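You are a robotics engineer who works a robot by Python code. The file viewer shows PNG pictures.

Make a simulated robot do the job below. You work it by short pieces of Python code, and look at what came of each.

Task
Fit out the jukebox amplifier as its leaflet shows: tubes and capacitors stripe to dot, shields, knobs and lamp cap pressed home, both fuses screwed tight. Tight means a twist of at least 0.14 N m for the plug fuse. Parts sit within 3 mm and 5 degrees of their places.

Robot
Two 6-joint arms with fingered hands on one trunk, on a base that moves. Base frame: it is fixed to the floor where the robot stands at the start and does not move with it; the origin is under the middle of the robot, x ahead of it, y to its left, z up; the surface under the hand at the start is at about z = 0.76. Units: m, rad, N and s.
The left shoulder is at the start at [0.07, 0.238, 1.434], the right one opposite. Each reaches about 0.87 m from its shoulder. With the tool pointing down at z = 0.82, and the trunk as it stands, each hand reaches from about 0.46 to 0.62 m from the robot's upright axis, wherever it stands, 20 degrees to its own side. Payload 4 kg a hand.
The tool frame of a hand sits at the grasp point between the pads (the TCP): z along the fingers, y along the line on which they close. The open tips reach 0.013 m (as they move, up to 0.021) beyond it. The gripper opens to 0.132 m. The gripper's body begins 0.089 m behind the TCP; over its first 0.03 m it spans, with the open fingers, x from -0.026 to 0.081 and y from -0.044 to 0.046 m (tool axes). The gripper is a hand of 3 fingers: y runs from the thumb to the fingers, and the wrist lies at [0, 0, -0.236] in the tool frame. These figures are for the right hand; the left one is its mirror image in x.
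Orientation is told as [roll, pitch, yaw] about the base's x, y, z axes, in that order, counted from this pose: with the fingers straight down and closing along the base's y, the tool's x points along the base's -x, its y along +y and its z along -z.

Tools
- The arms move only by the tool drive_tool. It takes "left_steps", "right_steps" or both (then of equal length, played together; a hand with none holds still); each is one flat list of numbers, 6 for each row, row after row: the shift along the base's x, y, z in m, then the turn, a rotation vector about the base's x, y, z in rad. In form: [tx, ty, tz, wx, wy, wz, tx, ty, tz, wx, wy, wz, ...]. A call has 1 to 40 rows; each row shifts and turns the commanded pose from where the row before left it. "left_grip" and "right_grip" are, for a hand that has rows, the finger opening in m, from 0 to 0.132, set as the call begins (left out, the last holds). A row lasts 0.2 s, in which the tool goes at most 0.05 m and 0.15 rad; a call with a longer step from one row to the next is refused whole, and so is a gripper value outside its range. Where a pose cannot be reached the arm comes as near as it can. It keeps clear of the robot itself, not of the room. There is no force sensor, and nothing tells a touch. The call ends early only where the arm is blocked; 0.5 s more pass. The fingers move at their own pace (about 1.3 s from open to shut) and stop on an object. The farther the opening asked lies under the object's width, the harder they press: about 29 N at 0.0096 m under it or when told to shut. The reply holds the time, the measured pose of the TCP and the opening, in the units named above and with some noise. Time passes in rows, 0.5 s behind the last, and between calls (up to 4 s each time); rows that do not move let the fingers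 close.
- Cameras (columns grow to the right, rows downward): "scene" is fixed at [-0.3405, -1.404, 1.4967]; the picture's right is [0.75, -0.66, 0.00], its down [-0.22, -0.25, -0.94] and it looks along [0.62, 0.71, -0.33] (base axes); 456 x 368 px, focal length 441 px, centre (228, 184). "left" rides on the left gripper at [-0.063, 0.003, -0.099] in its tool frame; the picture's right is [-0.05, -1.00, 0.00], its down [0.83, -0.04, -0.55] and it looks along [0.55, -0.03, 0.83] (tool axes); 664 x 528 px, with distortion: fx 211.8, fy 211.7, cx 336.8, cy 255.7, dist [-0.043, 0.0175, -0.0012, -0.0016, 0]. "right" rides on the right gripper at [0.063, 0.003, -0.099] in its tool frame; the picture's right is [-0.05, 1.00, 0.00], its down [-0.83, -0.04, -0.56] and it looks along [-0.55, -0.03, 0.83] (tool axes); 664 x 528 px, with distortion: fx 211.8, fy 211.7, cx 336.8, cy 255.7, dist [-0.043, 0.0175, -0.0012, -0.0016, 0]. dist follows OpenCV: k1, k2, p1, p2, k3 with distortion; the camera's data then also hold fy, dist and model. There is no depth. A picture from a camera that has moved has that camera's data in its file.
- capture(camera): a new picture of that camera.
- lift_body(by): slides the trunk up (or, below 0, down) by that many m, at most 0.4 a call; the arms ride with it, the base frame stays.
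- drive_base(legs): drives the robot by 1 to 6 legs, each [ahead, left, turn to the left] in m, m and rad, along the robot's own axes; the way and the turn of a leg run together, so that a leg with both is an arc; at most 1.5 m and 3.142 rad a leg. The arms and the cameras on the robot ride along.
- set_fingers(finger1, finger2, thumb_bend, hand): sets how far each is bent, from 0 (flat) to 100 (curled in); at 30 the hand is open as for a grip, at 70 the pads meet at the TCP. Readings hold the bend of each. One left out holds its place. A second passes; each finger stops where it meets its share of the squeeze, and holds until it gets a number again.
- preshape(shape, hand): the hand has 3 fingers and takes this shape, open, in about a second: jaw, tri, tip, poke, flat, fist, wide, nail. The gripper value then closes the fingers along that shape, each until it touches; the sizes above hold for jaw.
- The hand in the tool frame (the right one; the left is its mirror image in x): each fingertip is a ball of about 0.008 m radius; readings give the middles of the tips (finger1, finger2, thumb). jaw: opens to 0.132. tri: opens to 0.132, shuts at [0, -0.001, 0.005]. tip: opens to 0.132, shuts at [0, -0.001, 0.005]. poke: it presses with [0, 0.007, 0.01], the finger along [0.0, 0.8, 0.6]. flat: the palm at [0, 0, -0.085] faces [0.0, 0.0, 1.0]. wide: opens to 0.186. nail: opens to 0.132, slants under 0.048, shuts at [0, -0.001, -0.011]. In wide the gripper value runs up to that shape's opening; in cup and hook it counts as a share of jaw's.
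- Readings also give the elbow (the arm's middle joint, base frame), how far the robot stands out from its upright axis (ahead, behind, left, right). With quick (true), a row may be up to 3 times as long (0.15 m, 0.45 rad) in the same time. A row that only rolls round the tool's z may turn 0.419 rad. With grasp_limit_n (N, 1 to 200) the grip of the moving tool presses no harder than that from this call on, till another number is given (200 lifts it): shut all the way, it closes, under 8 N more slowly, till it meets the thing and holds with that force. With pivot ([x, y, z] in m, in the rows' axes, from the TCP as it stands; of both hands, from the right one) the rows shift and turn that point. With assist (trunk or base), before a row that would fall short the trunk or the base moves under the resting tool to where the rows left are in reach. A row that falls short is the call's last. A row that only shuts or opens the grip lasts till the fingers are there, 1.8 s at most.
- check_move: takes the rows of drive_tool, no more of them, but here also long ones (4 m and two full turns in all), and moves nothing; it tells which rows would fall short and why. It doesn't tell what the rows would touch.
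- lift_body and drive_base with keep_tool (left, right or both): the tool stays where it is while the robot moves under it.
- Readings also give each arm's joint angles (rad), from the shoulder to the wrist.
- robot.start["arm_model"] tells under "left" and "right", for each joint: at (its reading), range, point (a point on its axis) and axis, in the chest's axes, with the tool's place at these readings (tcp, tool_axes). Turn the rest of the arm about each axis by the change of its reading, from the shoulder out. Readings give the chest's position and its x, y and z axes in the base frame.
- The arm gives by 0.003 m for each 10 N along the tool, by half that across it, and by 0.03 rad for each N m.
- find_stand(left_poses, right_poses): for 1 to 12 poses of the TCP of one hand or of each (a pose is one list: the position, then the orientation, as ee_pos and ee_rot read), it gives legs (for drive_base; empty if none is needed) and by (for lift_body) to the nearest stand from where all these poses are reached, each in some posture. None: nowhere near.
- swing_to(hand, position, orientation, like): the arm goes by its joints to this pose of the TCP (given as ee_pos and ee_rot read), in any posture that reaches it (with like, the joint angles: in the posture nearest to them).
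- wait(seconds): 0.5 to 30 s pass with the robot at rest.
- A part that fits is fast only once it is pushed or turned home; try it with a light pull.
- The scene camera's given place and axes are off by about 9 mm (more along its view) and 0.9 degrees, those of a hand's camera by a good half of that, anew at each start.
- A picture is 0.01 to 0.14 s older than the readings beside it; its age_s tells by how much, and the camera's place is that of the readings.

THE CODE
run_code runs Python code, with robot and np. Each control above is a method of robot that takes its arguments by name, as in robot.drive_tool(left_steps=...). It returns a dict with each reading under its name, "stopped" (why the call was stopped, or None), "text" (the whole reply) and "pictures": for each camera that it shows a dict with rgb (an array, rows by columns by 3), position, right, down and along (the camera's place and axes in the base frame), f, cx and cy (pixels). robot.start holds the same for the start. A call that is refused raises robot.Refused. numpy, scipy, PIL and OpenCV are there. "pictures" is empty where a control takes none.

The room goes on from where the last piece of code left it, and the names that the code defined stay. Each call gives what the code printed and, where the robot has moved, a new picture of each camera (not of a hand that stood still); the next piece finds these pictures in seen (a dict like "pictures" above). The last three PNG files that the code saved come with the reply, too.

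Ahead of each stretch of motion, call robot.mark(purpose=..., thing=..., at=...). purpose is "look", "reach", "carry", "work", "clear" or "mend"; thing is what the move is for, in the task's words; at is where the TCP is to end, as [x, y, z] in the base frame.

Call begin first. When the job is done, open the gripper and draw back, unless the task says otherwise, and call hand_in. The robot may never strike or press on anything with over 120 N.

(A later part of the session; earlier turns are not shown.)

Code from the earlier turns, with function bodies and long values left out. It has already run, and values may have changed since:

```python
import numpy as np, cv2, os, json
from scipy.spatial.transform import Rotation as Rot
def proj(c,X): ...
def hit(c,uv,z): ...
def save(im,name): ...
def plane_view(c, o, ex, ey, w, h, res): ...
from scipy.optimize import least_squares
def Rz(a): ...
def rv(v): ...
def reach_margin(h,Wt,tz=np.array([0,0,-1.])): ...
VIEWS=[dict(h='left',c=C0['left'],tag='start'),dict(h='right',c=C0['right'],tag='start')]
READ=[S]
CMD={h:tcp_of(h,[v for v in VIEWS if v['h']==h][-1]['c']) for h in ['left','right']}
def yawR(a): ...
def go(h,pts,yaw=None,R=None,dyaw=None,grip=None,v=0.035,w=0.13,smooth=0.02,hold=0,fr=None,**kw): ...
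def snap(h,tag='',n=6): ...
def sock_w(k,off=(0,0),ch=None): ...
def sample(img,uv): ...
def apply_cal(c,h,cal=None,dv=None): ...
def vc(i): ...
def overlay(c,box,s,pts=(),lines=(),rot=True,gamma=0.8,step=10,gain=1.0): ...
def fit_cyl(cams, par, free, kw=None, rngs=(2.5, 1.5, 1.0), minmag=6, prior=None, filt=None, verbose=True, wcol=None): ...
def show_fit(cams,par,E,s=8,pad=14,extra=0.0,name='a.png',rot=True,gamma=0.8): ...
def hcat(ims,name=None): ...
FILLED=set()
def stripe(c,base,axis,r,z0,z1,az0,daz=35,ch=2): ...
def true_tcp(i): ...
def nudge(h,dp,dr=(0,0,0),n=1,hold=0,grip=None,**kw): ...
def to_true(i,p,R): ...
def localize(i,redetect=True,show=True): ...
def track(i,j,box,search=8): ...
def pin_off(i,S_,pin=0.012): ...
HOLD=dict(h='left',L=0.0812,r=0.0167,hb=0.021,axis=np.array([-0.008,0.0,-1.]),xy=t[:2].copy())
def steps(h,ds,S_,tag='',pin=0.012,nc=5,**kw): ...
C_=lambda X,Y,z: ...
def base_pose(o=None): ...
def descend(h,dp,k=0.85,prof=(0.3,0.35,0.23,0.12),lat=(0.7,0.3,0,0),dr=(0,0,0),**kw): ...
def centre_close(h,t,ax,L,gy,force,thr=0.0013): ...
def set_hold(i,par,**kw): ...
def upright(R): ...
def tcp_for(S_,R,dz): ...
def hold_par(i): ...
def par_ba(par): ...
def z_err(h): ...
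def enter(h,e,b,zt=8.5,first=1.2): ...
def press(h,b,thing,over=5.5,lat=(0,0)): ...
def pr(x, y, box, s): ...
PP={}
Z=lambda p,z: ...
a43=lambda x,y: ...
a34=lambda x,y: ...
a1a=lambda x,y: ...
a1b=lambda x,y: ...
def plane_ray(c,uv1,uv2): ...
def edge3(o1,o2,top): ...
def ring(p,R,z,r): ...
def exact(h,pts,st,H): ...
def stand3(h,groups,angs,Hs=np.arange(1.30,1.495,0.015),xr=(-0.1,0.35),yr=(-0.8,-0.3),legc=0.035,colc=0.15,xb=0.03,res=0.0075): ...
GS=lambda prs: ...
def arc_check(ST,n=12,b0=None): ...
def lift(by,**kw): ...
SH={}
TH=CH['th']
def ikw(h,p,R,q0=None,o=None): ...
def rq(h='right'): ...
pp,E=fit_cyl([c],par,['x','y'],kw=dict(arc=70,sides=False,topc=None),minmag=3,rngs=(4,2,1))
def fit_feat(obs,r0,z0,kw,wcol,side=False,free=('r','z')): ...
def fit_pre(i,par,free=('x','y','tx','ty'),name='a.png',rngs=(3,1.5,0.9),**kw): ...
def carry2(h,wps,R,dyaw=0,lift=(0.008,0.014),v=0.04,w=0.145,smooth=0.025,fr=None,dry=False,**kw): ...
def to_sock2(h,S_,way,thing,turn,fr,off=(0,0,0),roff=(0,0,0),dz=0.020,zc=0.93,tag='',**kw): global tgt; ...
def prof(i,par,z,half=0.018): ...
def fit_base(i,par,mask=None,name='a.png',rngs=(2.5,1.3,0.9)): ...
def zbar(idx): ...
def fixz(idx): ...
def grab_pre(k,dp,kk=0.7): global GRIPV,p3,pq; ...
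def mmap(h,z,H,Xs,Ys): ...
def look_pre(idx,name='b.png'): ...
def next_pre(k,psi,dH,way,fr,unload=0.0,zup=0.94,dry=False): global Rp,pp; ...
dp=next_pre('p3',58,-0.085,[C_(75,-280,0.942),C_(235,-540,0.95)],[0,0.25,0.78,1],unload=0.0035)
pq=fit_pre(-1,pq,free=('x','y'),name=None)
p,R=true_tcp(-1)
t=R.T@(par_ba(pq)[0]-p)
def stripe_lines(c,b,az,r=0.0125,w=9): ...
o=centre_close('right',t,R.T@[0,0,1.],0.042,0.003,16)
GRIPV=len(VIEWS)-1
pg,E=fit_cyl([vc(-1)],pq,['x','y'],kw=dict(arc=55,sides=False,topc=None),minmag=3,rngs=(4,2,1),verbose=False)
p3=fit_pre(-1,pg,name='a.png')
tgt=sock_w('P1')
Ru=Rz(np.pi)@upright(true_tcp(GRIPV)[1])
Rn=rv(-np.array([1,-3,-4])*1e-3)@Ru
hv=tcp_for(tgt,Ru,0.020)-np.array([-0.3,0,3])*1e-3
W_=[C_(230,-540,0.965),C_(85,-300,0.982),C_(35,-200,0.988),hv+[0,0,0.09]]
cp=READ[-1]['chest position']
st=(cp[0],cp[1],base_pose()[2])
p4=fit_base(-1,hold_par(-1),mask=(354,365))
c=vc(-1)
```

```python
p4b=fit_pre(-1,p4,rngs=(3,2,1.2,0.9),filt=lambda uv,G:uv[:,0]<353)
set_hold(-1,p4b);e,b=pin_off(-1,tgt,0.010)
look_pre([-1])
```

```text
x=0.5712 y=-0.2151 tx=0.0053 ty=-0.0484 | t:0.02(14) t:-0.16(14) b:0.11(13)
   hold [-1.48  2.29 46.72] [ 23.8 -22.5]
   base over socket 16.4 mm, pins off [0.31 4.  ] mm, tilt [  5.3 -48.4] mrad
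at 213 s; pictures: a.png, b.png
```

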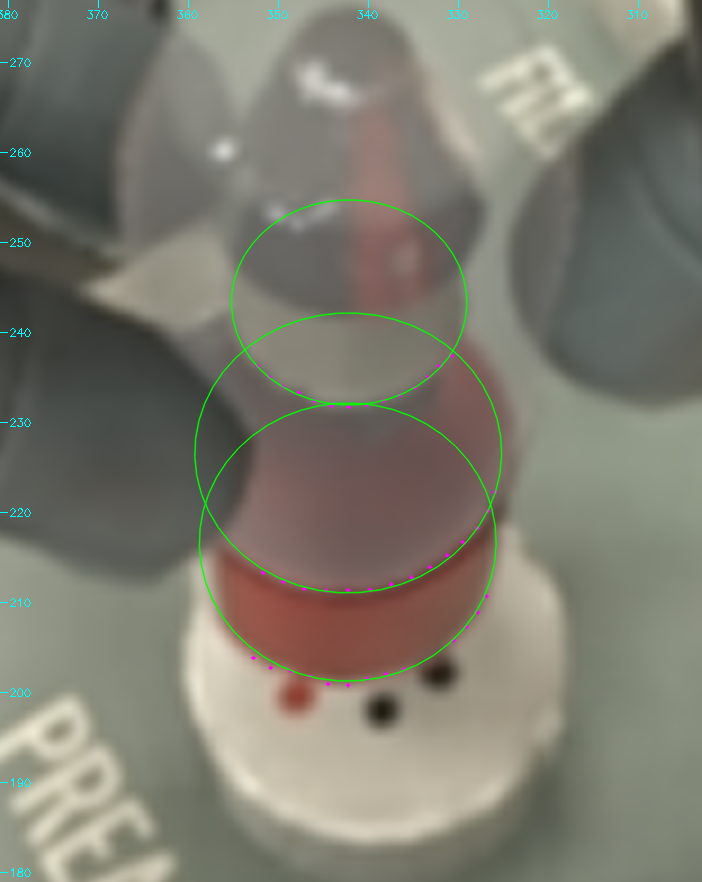

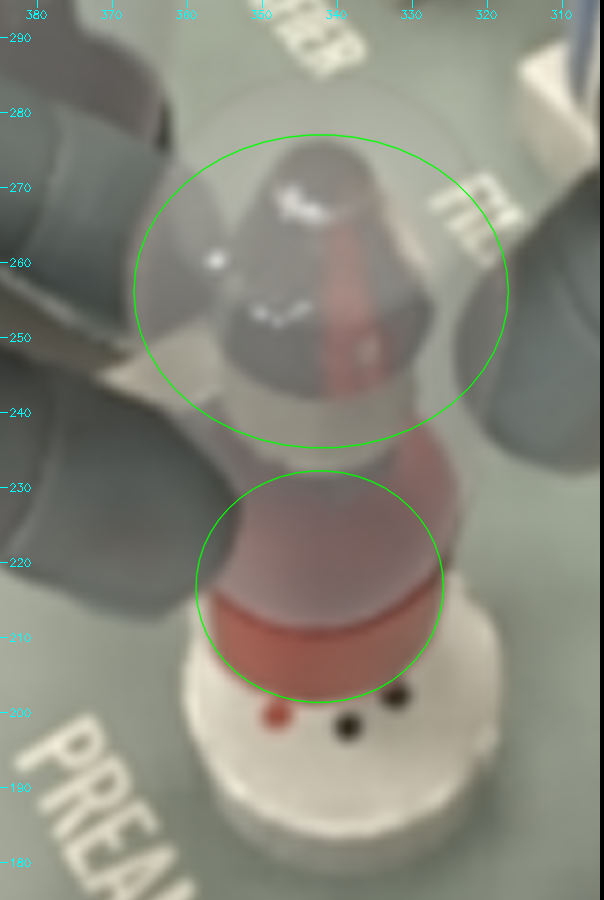

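```python
def align(h,S_,zt,k=1.0,pin=0.010,n=2,kr=1.0,dyaw=0.0,zfirst=0.5):
    p,R=true_tcp(-1);Ru=Rz(dyaw)@upright(R);dr=Rot.from_matrix(Ru@R.T).as_rotvec()*kr;Ru=rv(dr)@R
    a=Ru@HOLD['axis'];dp=(tcp_for(S_,Ru,zt*1e-3)+np.r_[a[:2]*pin,0]-p)*1e3;print('   align',dp.round(2),(dr*1e3).round(1))
    rows=[[dp[0]*k,dp[1]*k,dp[2]*zfirst,*dr],[0,0,dp[2]*(1-zfirst)]] if n==2 else [[dp[0]*k,dp[1]*k,dp[2],*dr]]
    return steps(h,rows,S_,pin=pin)
e,b=align('right',tgt,13.5,k=0.8,n=1)
p5=fit_pre(-1,hold_par(-1),rngs=(2,1.2,0.9),filt=lambda uv,G:uv[:,0]<353,name=None);print(track(-2,-1,(326,204,352,222)),track(-2,-1,(328,238,356,264)))
look_pre([-2,-1])
```

```text
align [-0.62 -1.26 -2.77] [-48.4  -5.3  -0. ]
t=214.0 stopped=None w=0.0192 cmd [ 0.5719 -0.2215  0.908 ] [-0.0254  0.0261  0.8423]
   view 103 cam-cmd mm [ 0.3  2.9 -0.3] mrad [ 1.9  1.6 -4.2] | read-cmd mm [ 0.8  3.1 -1.8]
   loc n=9 rms 0.12 dv [-0.9 -0.3 -1.2  0.8 -1.2 -0.4]
   moved [-0.76 -0.37 -3.69] [-49.5  -5.5  -3.9] true-cmd [-0.54  2.61 -1.56] [ 2.6  0.4 -4.6]
   base over socket 12.6 mm, pins off [-0.13  0.83] mm, tilt [-0.3  1. ] mrad
x=0.5704 y=-0.2178 tx=0.0071 ty=-0.0010 | t:0.03(14) t:-0.29(14) b:0.08(15)
[ 0.17 -0.17  0.95] [0.   0.   0.94]
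at 214 s; pictures: scene, right, b.png
```

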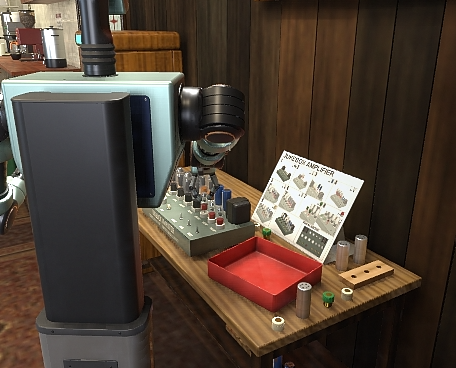

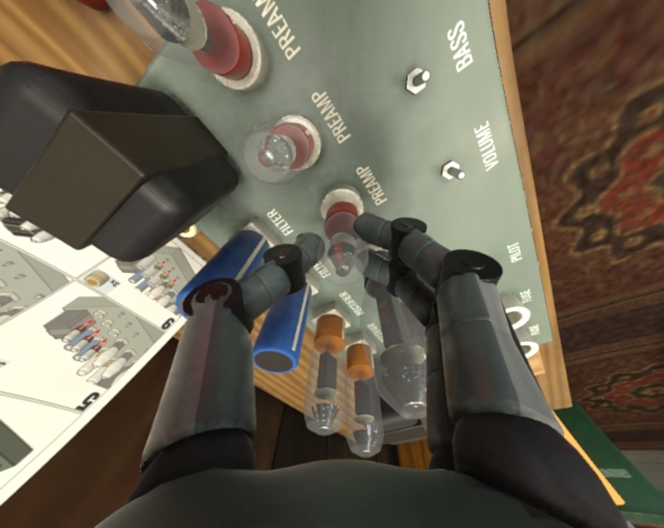

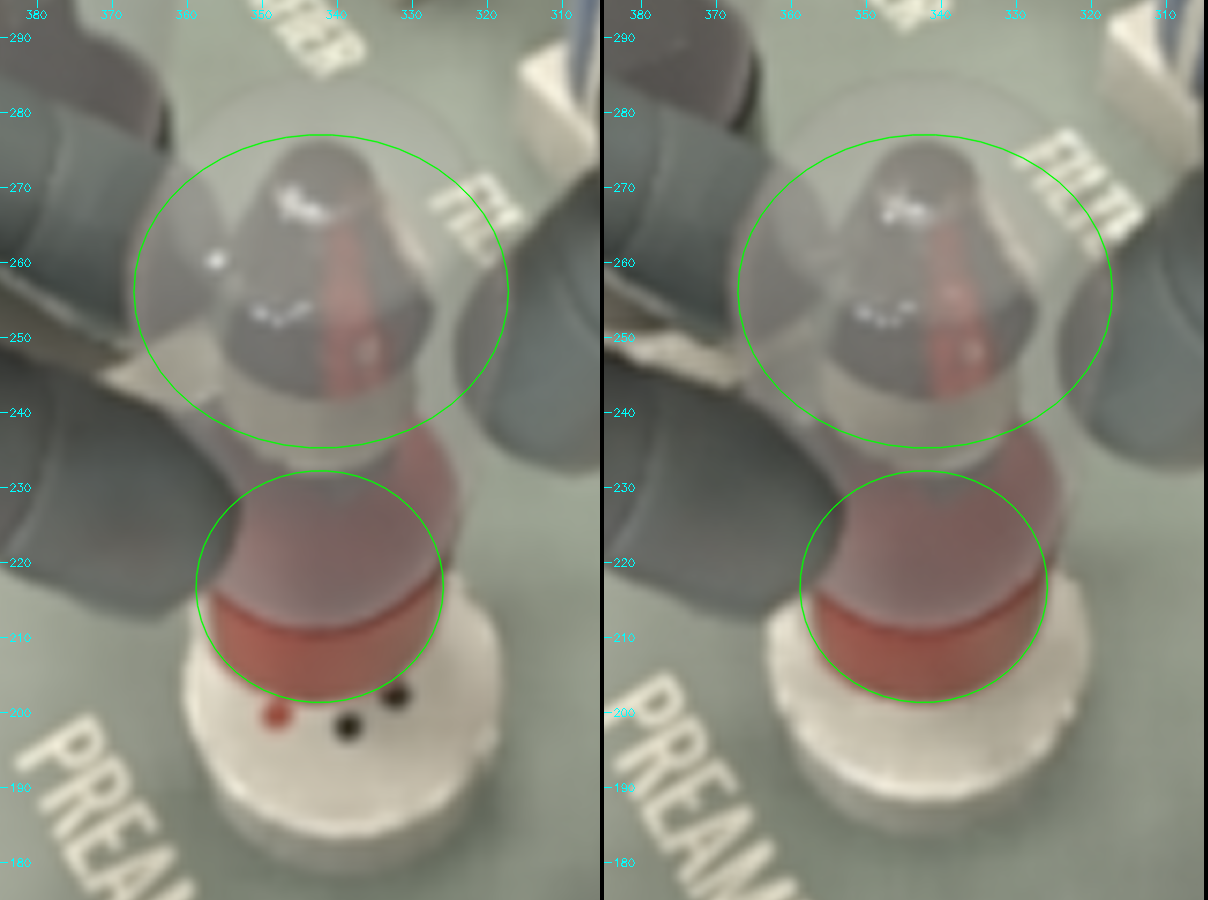

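```python
z0_=z_err('right');iv=len(VIEWS)-1
e,b=enter('right',e,b,zt=6.5,first=1.3)
print('load',(z_err('right')-z0_)*1e3,track(iv,-1,(326,204,352,222)),track(iv,-1,(328,238,356,264)),READ[-1]['right_fingertips'])
look_pre([iv,-1])
```

```text
t=215.1 stopped=None w=0.0190 cmd [ 0.5721 -0.2222  0.9019] [-0.0254  0.0261  0.8423]
   view 104 cam-cmd mm [-0.2  2.5  0.8] mrad [ 2.7  1.2 -3.9] | read-cmd mm [0.1 1.7 0.1]
   loc n=9 rms 0.10 dv [-0.5 -0.4 -1.1 -0.  -0.6 -0.1]
   moved [ 0.03 -1.3  -4.83] [0.1 0.2 0.5] true-cmd [-0.64  2.11 -0.31] [ 2.7  0.6 -4.1]
   base over socket 7.7 mm, pins off [-0.11 -0.46] mm, tilt [-0.1  1. ] mrad
load 1.245966090670736 [0.17 0.33 0.97] [ 0.   -0.33  0.75] [[0.0122, 0.0159, 0.0042], [-0.0127, 0.0168, 0.0041], [0.0, -0.0172, 0.0041]]
at 215 s; pictures: scene, right, b.png
```

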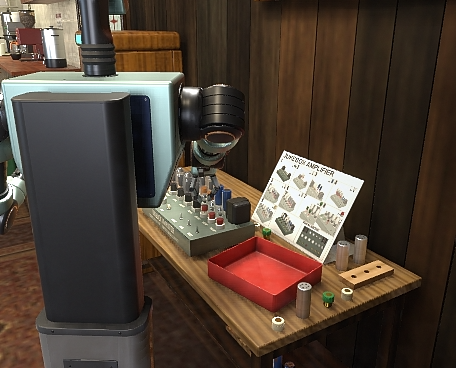

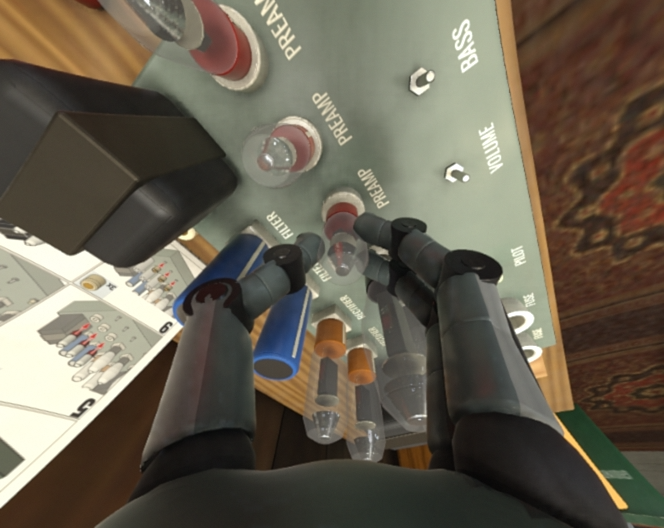

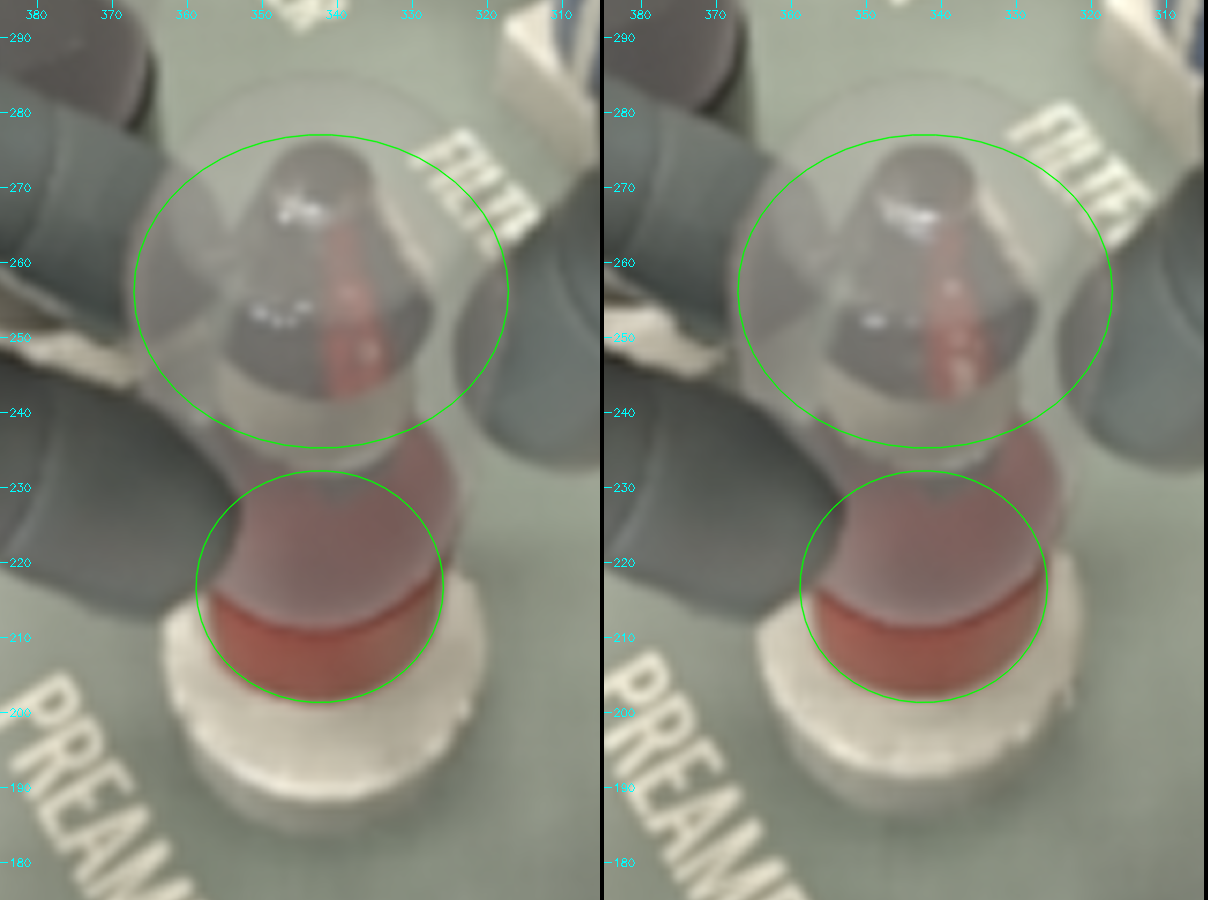

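```python
p=CMD['right'][0]
robot.mark(purpose='work',thing='preamp tube',at=[float(p[0]),float(p[1]),float(p[2]-0.0077)])
e,b=steps('right',[[0.1,0.3,-3.5]],tgt,pin=0.008)
print('load',(z_err('right')-z0_)*1e3,track(iv,-1,(326,204,352,222)),track(iv,-1,(328,238,356,264)),READ[-1]['right_fingertips'])
look_pre([iv,-1])
```

```text
t=215.8 stopped=None w=0.0192 cmd [ 0.5722 -0.2219  0.8984] [-0.0254  0.0261  0.8423]
   view 105 cam-cmd mm [-0.9  2.5  0.1] mrad [ 0.2 -0.6 -4. ] | read-cmd mm [-1.7  2.5  0.4]
   loc n=8 rms 0.11 dv [ 0.2  0.4 -0.5  1.2 -0.  -0.4]
   moved [ 0.01  1.07 -3.65] [-1.3 -1.2 -0.3] true-cmd [-0.72  2.88 -0.46] [ 1.4 -0.6 -4.4]
   base over socket 4.1 mm, pins off [-0.03  0.54] mm, tilt [-1.3  2.3] mrad
load 1.0929383835118767 [-0.33  0.    0.96] [0.67 0.17 0.83] [[0.0121, 0.0159, 0.0051], [-0.0127, 0.0168, 0.0041], [0.0, -0.0172, 0.0041]]
at 216 s; pictures: scene, right, b.png
```

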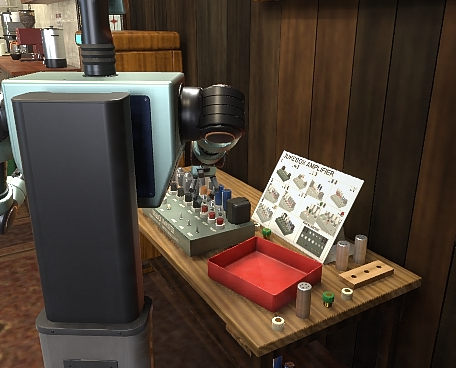

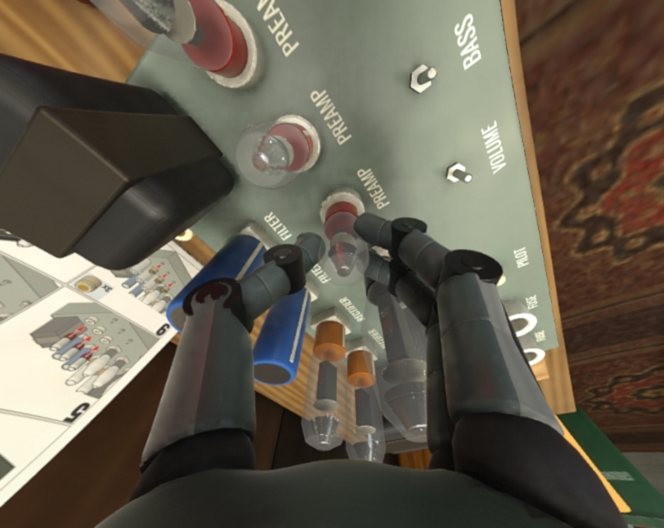

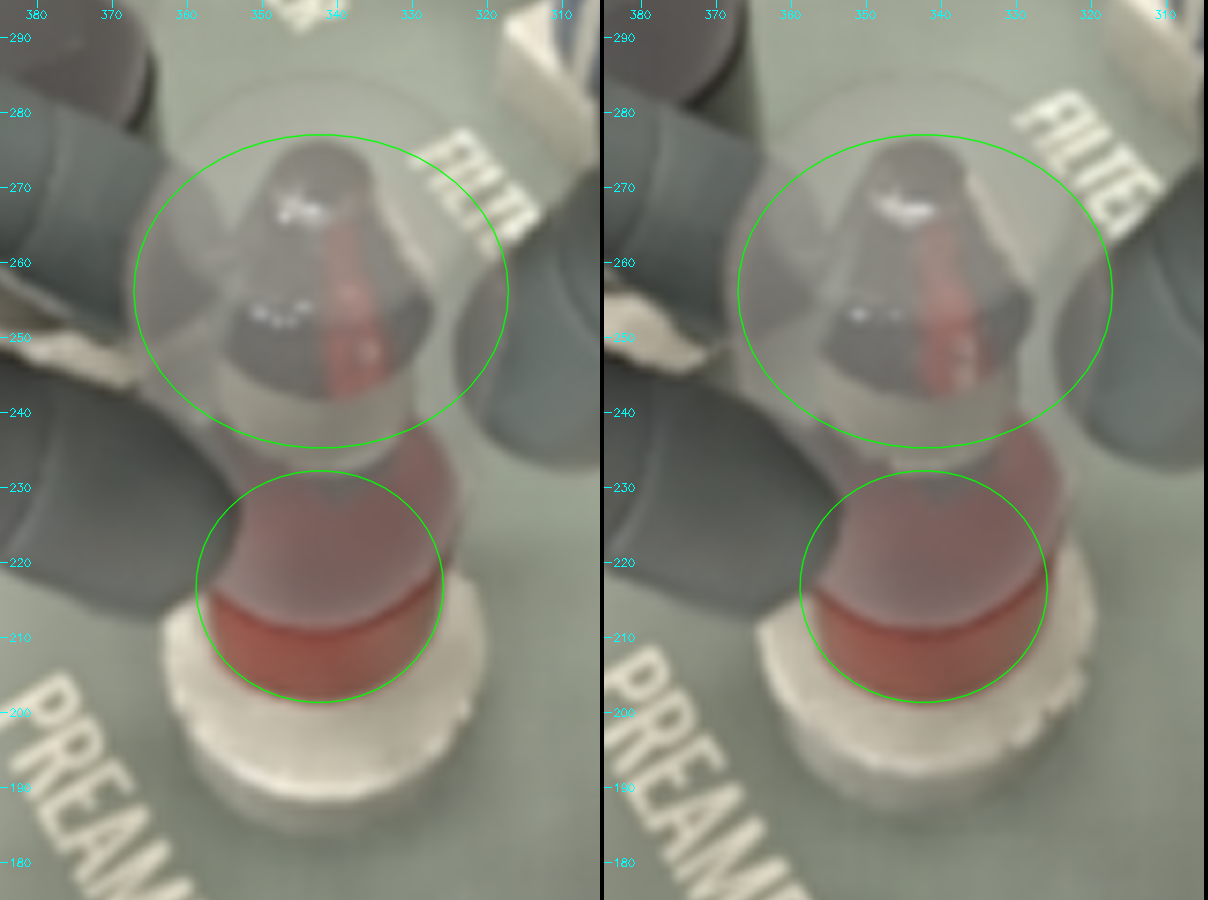

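```python
z0_=z_err('right')
e,b=press('right',b,'preamp tube',over=5.5,lat=(0,-0.4))
print('load',(z_err('right')-z0_)*1e3,track(iv,-1,(326,204,352,222)),track(iv,-1,(328,238,356,264)),READ[-1]['right_fingertips'])
p5=fit_pre(-1,hold_par(-1),rngs=(2,1.2,0.9),filt=lambda uv,G:uv[:,0]<353,name=None);print((par_ba(p5)[0]-tgt)*1e3)
look_pre([98,-1])
```

```text
t=216.7 stopped=None w=0.0200 cmd [ 0.5722 -0.2223  0.8888] [-0.0254  0.0261  0.8423]
   view 106 cam-cmd mm [-0.8  3.6  2.8] mrad [ 3.  -3.1 -5.6] | read-cmd mm [-0.4  3.   3.5]
   loc n=8 rms 0.10 dv [ 0.  -1.2  0.2  1.6  0.1  1.1]
   moved [-0.04 -0.9  -6.12] [ 3.2 -2.4 -0.1] true-cmd [-0.76  2.39  3.  ] [ 4.6 -3.  -4.5]
   base over socket -2.0 mm, pins off [ 0.08 -0.17] mm, tilt [-3.7 -0.9] mrad
load 3.46829073992283 [0.17 0.67 0.95] [0.   0.33 0.81] [[0.0122, 0.0163, 0.0039], [-0.0127, 0.0168, 0.0041], [0.0, -0.0172, 0.0041]]
x=0.5710 y=-0.2185 tx=-0.0047 ty=-0.0027 | t:0.02(15) t:-0.21(14) b:0.07(15)
[ 0.12358324  0.12953744 -2.0295906 ]
at 217 s; pictures: scene, right, b.png
```

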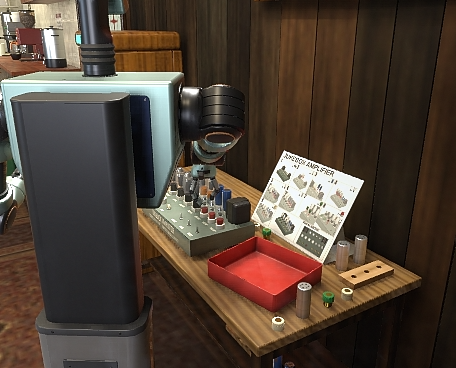

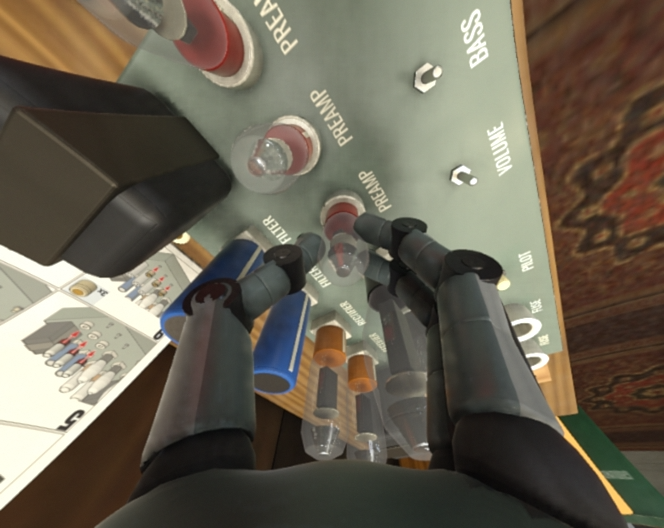

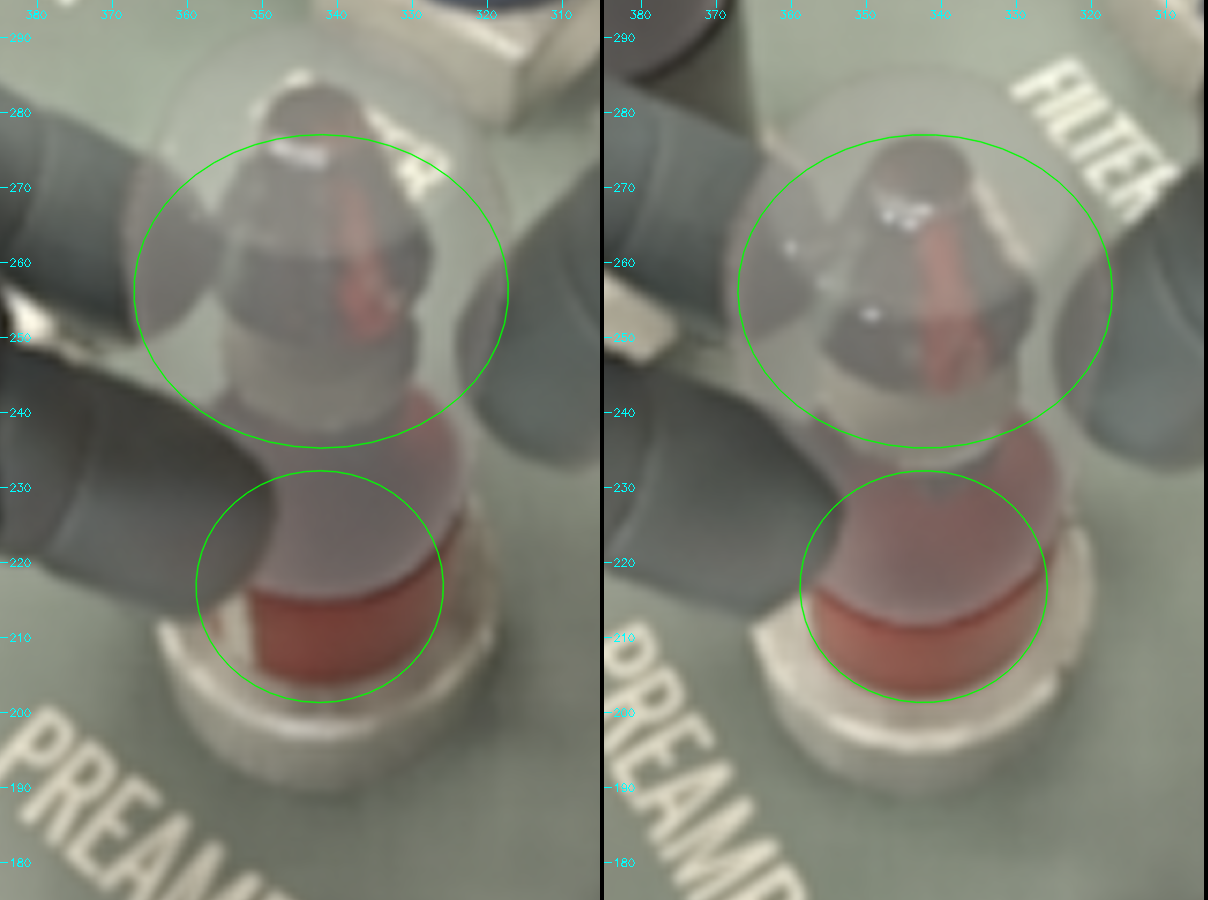

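```python
def Rc_(psi,lean=0.0,pitch=0.0):
    # hand yaw psi (deg, chassis frame), its top leaning to the right (-Y) by lean and to the front (-X) by pitch
    Rc=Rz(TH);return rv(Rc@[np.radians(lean),-np.radians(pitch),0])@yawR(TH+np.radians(psi))
def exactR(h,pts,R,H,st=None):
    if st is None: cp=READ[-1]['chest position'];st=(cp[0],cp[1],base_pose()[2])
    loc=(np.array(pts)-0.236*R[:,2]-[st[0],st[1],H])@Rz(st[2])
    return reach_margin(h,loc,Rz(-st[2])@R[:,2])[0]
def mmap(h,z,H,Xs,Ys,R):
    print('z',z,'H',H,'Y',Ys)
    for X in Xs: print('  X%5d'%X,exactR(h,[C_(X,Y,z) for Y in Ys],R,H).round(2))
for lean,pitch in ((10,0),(10,10),(10,15)):
    R=Rc_(90,lean,pitch);print('lean',lean,'pitch',pitch,(Rz(-TH)@-R[:,2]).round(2))
    for H in (1.28,1.32,1.36,1.40): print(H,exactR('right',[Z(PP['sh3'],0.842),Z(PP['sh3'],0.9),Z(sock_w('P1'),0.908),Z(sock_w('P1'),1.005),C_(40,-205,1.005),C_(90,-300,1.0),C_(180,-430,0.96)],R,H).round(2))
```

```text
lean 10 pitch 0 [-0.   -0.17  0.98]
1.28 [ 0.14  0.21  0.23  0.07 -0.13 -0.11  0.17]
1.32 [ 0.01  0.16  0.23  0.16 -0.03 -0.01  0.21]
1.36 [-1.31  0.09  0.23  0.23  0.07  0.08  0.25]
1.4 [-3.66 -0.46  0.16  0.23  0.17  0.18  0.28]
lean 10 pitch 10 [-0.17 -0.17  0.97]
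1.28 [ 0.21  0.15  0.09  0.1  -0.08 -0.09  0.13]
1.32 [0.23 0.19 0.09 0.09 0.02 0.01 0.18]
1.36 [0.15 0.23 0.1  0.09 0.12 0.12 0.23]
1.4 [-0.23  0.19  0.12  0.09  0.23  0.23  0.28]
lean 10 pitch 15 [-0.26 -0.17  0.95]
1.28 [ 0.19  0.12  0.01  0.02 -0.04 -0.07  0.12]
1.32 [0.24 0.17 0.02 0.01 0.06 0.03 0.18]
1.36 [0.22 0.22 0.03 0.01 0.17 0.14 0.23]
1.4 [0.13 0.25 0.06 0.01 0.22 0.26 0.28]
at 217 s; pictures: none, as the robot has not moved
```

```python
FILLED.add('P1')
SL=0.081   # TCP above a shield's foot
RS=Rc_(90,10,3)
def grip_pt(ctr,R,gy,tipz=0.0045):
    # TCP so that the middle between the tips lies on the upright axis through ctr, TCP at ctr's height
    o=R@[0,gy,tipz];return np.array([ctr[0]-o[0],ctr[1]-o[1],ctr[2]])
p=CMD['right'][0]
g0=grip_pt([SH['sh3']['x'],SH['sh3']['y'],0.761+SL],RS,0.001)
W_=[[p[0],p[1],0.946],C_(80,-280,0.946),C_(200,-500,0.935),C_(290,-560,0.91),g0+[0,0,0.042]-np.array([-1,0.5,1])*1e-3]
P_=np.concatenate([np.linspace(a,b_,4) for a,b_ in zip(W_[:-1],W_[1:])]);print(exactR('right',P_,RS,READ[-1]['chest position'][2]).round(2),exactR('right',[g0],RS,READ[-1]['chest position'][2]))
robot.mark(purpose='clear',thing='preamp tube',at=[float(p[0]),float(p[1]),0.946])
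nudge('right',[0,0,0.003],grip=0.036,hold=2)
go('right',[W_[0]],v=0.035)
c=snap('right','above P1');localize(-1);save(c['rgb'],'c.png')
robot.mark(purpose='reach',thing='shield',at=[float(x) for x in g0])
go('right',W_[1:],R=RS,grip=0.056,fr=[0.5,1,1,1],v=0.04,smooth=0.02)
c=snap('right','hover sh3',8)
ps,E=fit_cyl([vc(-1)],dict(SH['sh3'],h=0.09,r=0.0185),['x','y','r'],kw=dict(topc='all',bottom=False,sides=False),minmag=4,rngs=(6,2.5,1.2))
show_fit([vc(-1)],ps,E,s=7,name='a.png')
```

```text
[0.2  0.2  0.13 0.12 0.12 0.23 0.22 0.01 0.01 0.04 0.08 0.12 0.12 0.17 0.21 0.17] [0.08242819]
t=217.8 stopped=None w=0.0369 cmd [ 0.5722 -0.2223  0.8918] [-0.0254  0.0261  0.8423]
t=218.9 stopped=None w=0.0370 cmd [ 0.5722 -0.2223  0.946 ] [-0.0254  0.0261  0.8423]
   view 107 cam-cmd mm [ 0.7  2.4 -1.2] mrad [ 4.6 -0.4 -1.8] | read-cmd mm [-0.4  1.8 -1.3]
   loc n=8 rms 0.10 dv [-1.   0.2 -0.6  0.   0.1 -1.5]
t=223.7 stopped=None w=0.0561 cmd [ 0.8317 -0.7158  0.883 ] [-0.0529 -0.1745  1.403 ]
   view 108 cam-cmd mm [-1.   1.9 -1.8] mrad [-0.9  2.4 -5.7] | read-cmd mm [-2.2  0.9 -0.5]
code25:17: RuntimeWarning: invalid value encountered in arccos
  ph=np.arccos(min(r/D,0.999));P_=[];N_=[];G=[]
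x=0.8303(0.1) y=-0.7144(0.1) r=0.0178(0.0) n [36] mad 0.09
at 224 s; pictures: scene, right, c.png, a.png
```

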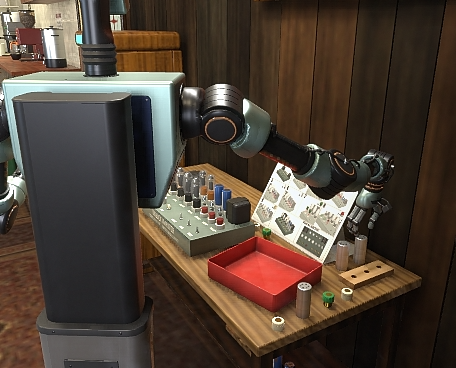

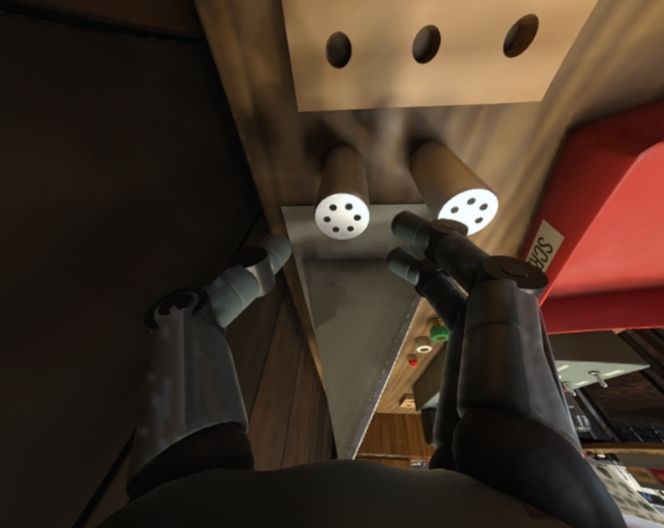

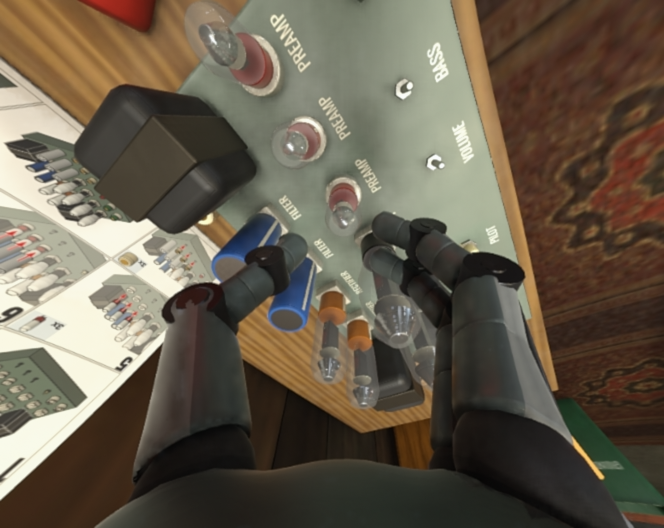

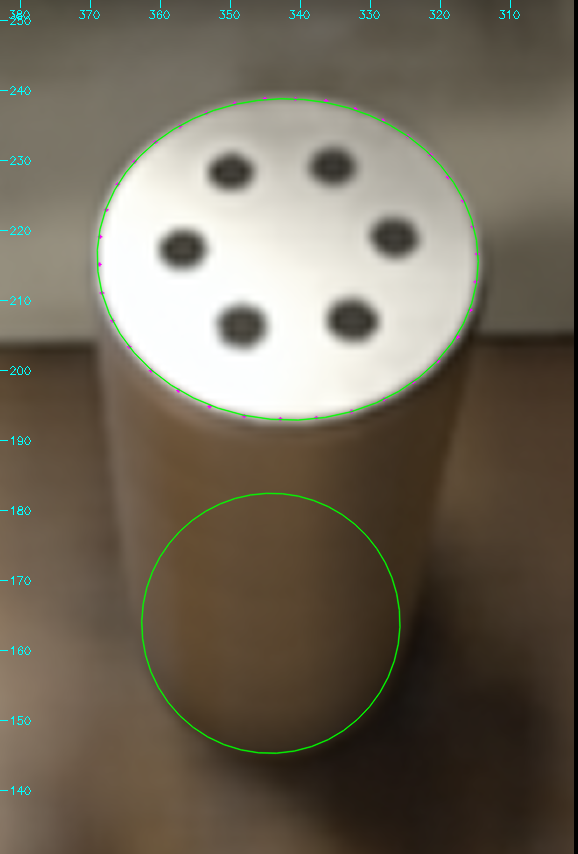

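```python
dp,dr=to_true(-1,grip_pt([ps['x'],ps['y'],0.761+SL],RS,0.001),RS);print(dp*1e3,dr*1e3)
descend('right',dp,k=0.7)
c=snap('right','pre sh3',8);fixz([-1])
ps2,E=fit_cyl([vc(-1)],dict(ps),['x','y','r'],kw=dict(topc='all',bottom=False,sides=False),minmag=4,rngs=(6,2.5,1.2))
show_fit([vc(-1)],ps2,E,s=7,name='a.png',gamma=0.6)
p,R=true_tcp(-1);t=R.T@(par_ba(ps2)[0]+[0,0,SL-0.0045]-p);print((t*1e3).round(1))
```

```text
[  0.27961939  -1.43496507 -39.18458743] [ 0.94892693 -2.40358114  5.73190449]
t=224.8 stopped=None w=0.0561 cmd [ 0.8319 -0.7168  0.8438] [-0.0529 -0.1745  1.403 ]
   view 109 cam-cmd mm [-2.1  0.9 -1.6] mrad [-1.5  0.7 -6.8] | read-cmd mm [-1.5  2.  -1.2]
x=0.8289(0.0) y=-0.7169(0.0) r=0.0176(0.0) n [36] mad 0.10
[1.9 1.  4.6]
at 225 s; pictures: scene, right, a.png
```

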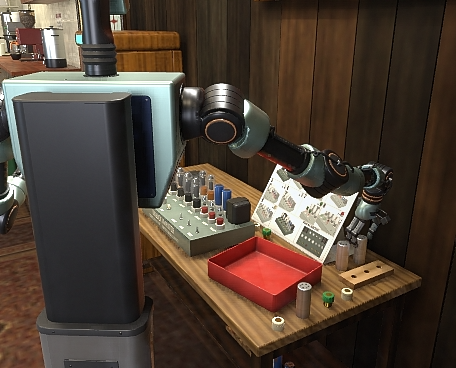

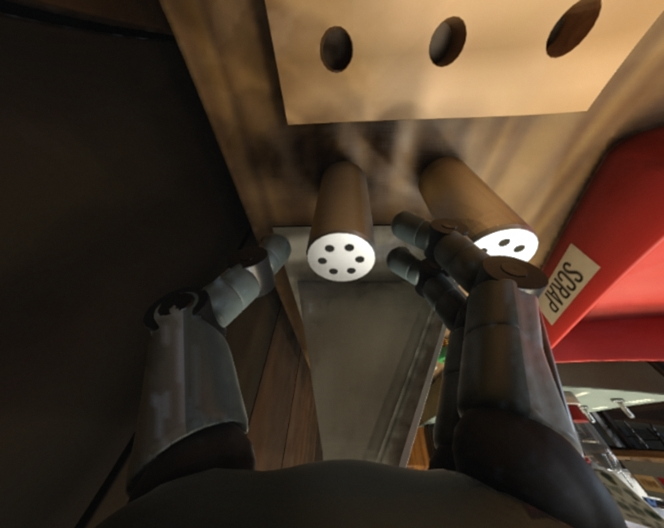

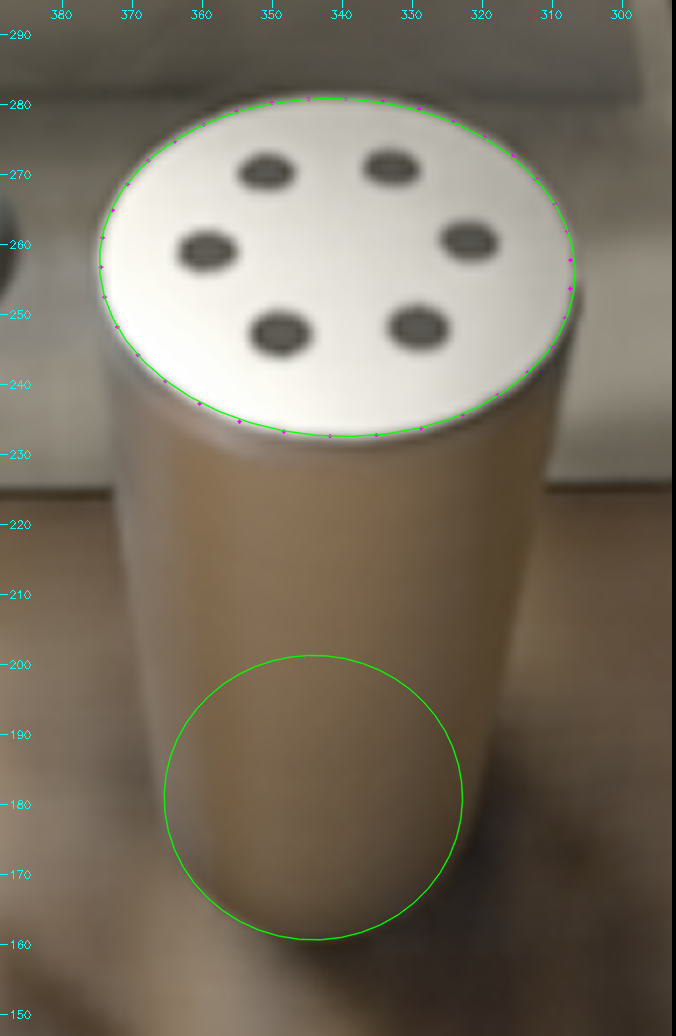

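```python
def blob(c,X,rad,dark=True,thr=0.35):
    # centroid of a dark dot near world point X of radius rad (in the plane z=const), refined in a rectified patch
    X=np.array(X,float)
    for it in range(3):
        h=rad*1.9;res=rad/14
        pa=plane_view(c,X+[-h,-h,0],[1,0,0],[0,1,0],2*h+res/2,2*h+res/2,res).mean(-1);n=pa.shape[0]
        yy,xx=np.mgrid[:n,:pa.shape[1]]*res-h;rr=np.hypot(xx,yy);ring=(rr>rad*1.5)&(rr<h)
        cf=np.linalg.lstsq(np.c_[np.ones(ring.sum()),xx[ring],yy[ring]],pa[ring],rcond=None)[0];bg=cf[0]+cf[1]*xx+cf[2]*yy
        d=(1-pa/bg)*(1 if dark else -1);w=np.clip(d-thr*d[rr<h].max(),0,None)*(rr<h)
        if w.sum()<=0: return None
        X=X+[(w*xx).sum()/w.sum(),(w*yy).sum()/w.sum(),0]
    if d[rr<rad*0.5].mean()<0.3 or pa[ring].std()/pa[ring].mean()>0.2: return None
    return proj(c,X)
def hole_pts(ctr,rho,ph,axis=(0,0,1)):
    a=np.array(axis,float);a/=np.linalg.norm(a);Rr=rv(np.cross([0,0,1.],a));t=ph+np.arange(6)*np.pi/3
    return np.array(ctr)+(Rr@np.stack([np.cos(t),np.sin(t),0*t])).T*rho
c=vc(109);top=par_ba(ps2)[0]+[0,0,0.09]
X=hit(c,pr(208,250,(292.4,146.9,389,295),7),0.851)-top;print(X*1e3,np.degrees(np.arctan2(X[1],X[0]))%60)
HO={}
for k,vs in (('sh3',(83,92,99,100,101,108,109)),('sh2',(83,84,85,86,92,93,94,99,100,101))):
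    for i in vs:
        c=vc(i);pz,E=fit_cyl([c],dict(SH[k],h=0.09,r=0.0178),['x','y'],kw=dict(topc='all',bottom=False,sides=False),minmag=4,rngs=(8,3,1.5),verbose=False)
        top=par_ba(pz)[0]+[0,0,0.09]
        t=np.radians(np.arange(0,60,2.));sc=[sample(c['rgb'],proj(c,hole_pts(top,0.010,a))).mean() for a in t];ph=t[np.argmin(sc)]
        uv=[blob(c,q,0.0024) for q in hole_pts(top,0.010,ph)]
        print(k,i,top.round(4),np.degrees(ph).round(0),sum(u is not None for u in uv))
        HO[(k,i)]=(ph,uv)
```

```text
[-9.52052966  1.43785655  0.        ] 51.41169798557007
sh3 83 [ 0.8298 -0.7122  0.851 ] 52.0 6
sh3 92 [ 0.8288 -0.7141  0.851 ] 52.0 4
sh3 99 [ 0.8289 -0.7148  0.851 ] 54.0 6
sh3 100 [ 0.8283 -0.7145  0.851 ] 52.0 6
sh3 101 [ 0.8284 -0.7146  0.851 ] 54.0 6
sh3 108 [ 0.8303 -0.7144  0.851 ] 54.0 6
sh3 109 [ 0.829  -0.7169  0.851 ] 50.0 6
sh2 83 [ 0.7499 -0.7002  0.851 ] 26.0 6
sh2 84 [ 0.7508 -0.7022  0.851 ] 26.0 6
sh2 85 [ 0.7494 -0.7011  0.851 ] 26.0 6
sh2 86 [ 0.7511 -0.7037  0.851 ] 26.0 6
sh2 92 [ 0.7501 -0.7018  0.851 ] 30.0 6
sh2 93 [ 0.7519 -0.7011  0.851 ] 32.0 6
sh2 94 [ 0.7517 -0.7016  0.851 ] 30.0 6
sh2 99 [ 0.751  -0.7025  0.851 ] 28.0 6
sh2 100 [ 0.7496 -0.7022  0.851 ] 24.0 6
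sh2 101 [ 0.7497 -0.7022  0.851 ] 28.0 6
at 225 s; pictures: none, as the robot has not moved
```

```python
vs=sorted(set(i for k,i in HO))
def f(x,parts=False):
    par={'sh3':x[0:3],'sh2':x[3:6]};z,rho=x[6:8];res=[];dv={i:x[8+6*j:14+6*j] for j,i in enumerate(vs)}
    for (k,i),(ph,uv) in HO.items():
        if (k,i)==('sh3',92): continue
        c=apply_cal(VIEWS[i]['c'],'right',None,dv[i]);P_=proj(c,hole_pts([par[k][0],par[k][1],z],rho,par[k][2]))
        res+= [(P_[j]-u)/0.15 for j,u in enumerate(uv) if u is not None]
    r0=np.concatenate(res)
    if parts: return r0,dv
    return np.r_[r0,np.concatenate([dv[i]/np.r_[[0.0007]*3,[0.0015]*3] for i in vs])]
o=least_squares(f,np.r_[0.829,-0.7145,np.radians(52),0.7505,-0.702,np.radians(28),0.851,0.010,np.zeros(6*len(vs))],loss='soft_l1',x_scale=0.001)
sd=np.sqrt(np.diag(np.linalg.pinv(o.jac.T@o.jac)));print(o.x[:8].round(5),(sd[:8]*1e3).round(2));r0,dv=f(o.x,True);print(np.median(abs(r0))*0.15)
for i in vs: print(i,(dv[i]*1e3).round(1))
RHO=o.x[7];SHTOP=o.x[6]
for k,j in (('sh3',0),('sh2',3)): SH[k].update(x=o.x[j],y=o.x[j+1],ph=o.x[j+2])
for i in (108,109): VIEWS[i]['dv']=dv[i]
p,R=true_tcp(-1);t=R.T@(np.array([SH['sh3']['x'],SH['sh3']['y'],p[2]-0.0045])-p);print(p,(t*1e3).round(1))
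```

```text
[ 0.82922 -0.71395  0.9251   0.75013 -0.70154  0.45964  0.84993  0.00999] [0.32 0.29 1.22 0.3  0.29 0.93 0.38 0.03]
0.028772486700788136
83 [-0.1 -0.3 -0.  -0.3  0.6 -0.2]
84 [-0.7  0.3 -0.5 -0.1  0.1  0.4]
85 [ 0.8 -0.7 -0.8  0.1 -0.2  0. ]
86 [-0.6  0.5  0.5  0.  -0.1 -0.1]
92 [ 0.4 -0.  -0.6 -0.2 -0.2 -0.1]
93 [-0.4 -1.2  0.6 -0.   0.1  0. ]
94 [-0.3 -1.3  0.7  0.  -0.1 -0. ]
99 [ 0.6  0.1  0.5  0.2  0.3 -0.5]
100 [ 0.8  0.5 -0.3 -0.1  0.9 -0.3]
101 [ 0.8  0.5 -0.2 -0.1  0.7 -0.2]
108 [-1.3 -0.2 -0.3 -0.  -0.   0.2]
109 [-0.1  1.4  0.5 -0.   0.1 -0.1]
[ 0.82967774 -0.71460175  0.84269752] [0.2 0.8 4.5]
at 225 s; pictures: none, as the robot has not moved
```

```python
SHH=SHTOP-0.761
o=nudge('right',[0,0,0],grip=0.0,grasp_limit_n=20,hold=1)
snap('right','grip sh3',8);GRIPV=len(VIEWS)-1;VIEWS[-1]['dv']=VIEWS[-2]['dv'].copy();print(o['right_fingertips'])
def fit_top(i,top,ph,axis=(0,0,1),free_tilt=True,show=True):
    c=vc(i);a=np.array(axis,float)/axis[2];x=np.r_[top,ph,a[:2]]
    for it in range(2):
        uv=[blob(c,q,0.0024) for q in hole_pts(x[:3],RHO,x[3],[x[4],x[5],1])];ok=np.array([u is not None for u in uv]);U=np.array([u for u in uv if u is not None])
        o=least_squares(lambda x:np.r_[((proj(c,hole_pts(x[:3],RHO,x[3],[x[4],x[5],1]))[ok]-U)/0.05).ravel(),(x[4:6]-a[:2])/(0.05 if free_tilt else 1e-4)],x,x_scale=0.001);x=o.x
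    sd=np.sqrt(np.diag(np.linalg.pinv(o.jac.T@o.jac)))
    if show: print('   top',x[:3].round(4),'ph %.1f'%np.degrees(x[3]),'tilt',(x[4:]*1e3).round(1),'n',ok.sum(),'rms %.3f'%(np.sqrt((o.fun[:-2]**2).mean())*0.05),'sd',(sd*1e3).round(1))
    return x,U,ok
top0=np.array([SH['sh3']['x'],SH['sh3']['y'],SHTOP])
fit_top(109,top0,SH['sh3']['ph']);x,U,ok=fit_top(-1,top0,SH['sh3']['ph'])
ps3,E=fit_cyl([vc(109)],dict(x=top0[0],y=top0[1],z0=0.761,h=SHH,r=0.0185),['r'],kw=dict(arc=75,sides=True,topc=None),minmag=3,rngs=(2.5,1.2))
hcat([show_fit([vc(109)],ps3,E,s=6,name=None,gamma=0.6),show_fit([vc(-1)],ps3,E,s=6,name=None,gamma=0.6)],'a.png')
```

```text
t=226.5 stopped=None w=0.0325 cmd [ 0.8319 -0.7168  0.8438] [-0.0529 -0.1745  1.403 ]
   view 110 cam-cmd mm [-1.9  0.8 -1.8] mrad [-2.5 -0.5 -7.2] | read-cmd mm [-1.2  1.9 -1.3]
[[0.012, 0.0226, 0.0047], [-0.0122, 0.0235, 0.0047], [-0.0003, -0.0246, 0.0037]]
   top [ 0.8292 -0.714   0.85  ] ph 53.0 tilt [-0.9  0.5] n 6 rms 0.017 sd [0.  0.1 0.1 1.5 2.6 2.6]
   top [ 0.8296 -0.7139  0.85  ] ph 52.9 tilt [-5.7  1.9] n 6 rms 0.017 sd [0.  0.1 0.1 1.5 2.6 2.6]
r=0.0189(0.0) n [35] mad 0.16
at 227 s; pictures: scene, right, a.png
```

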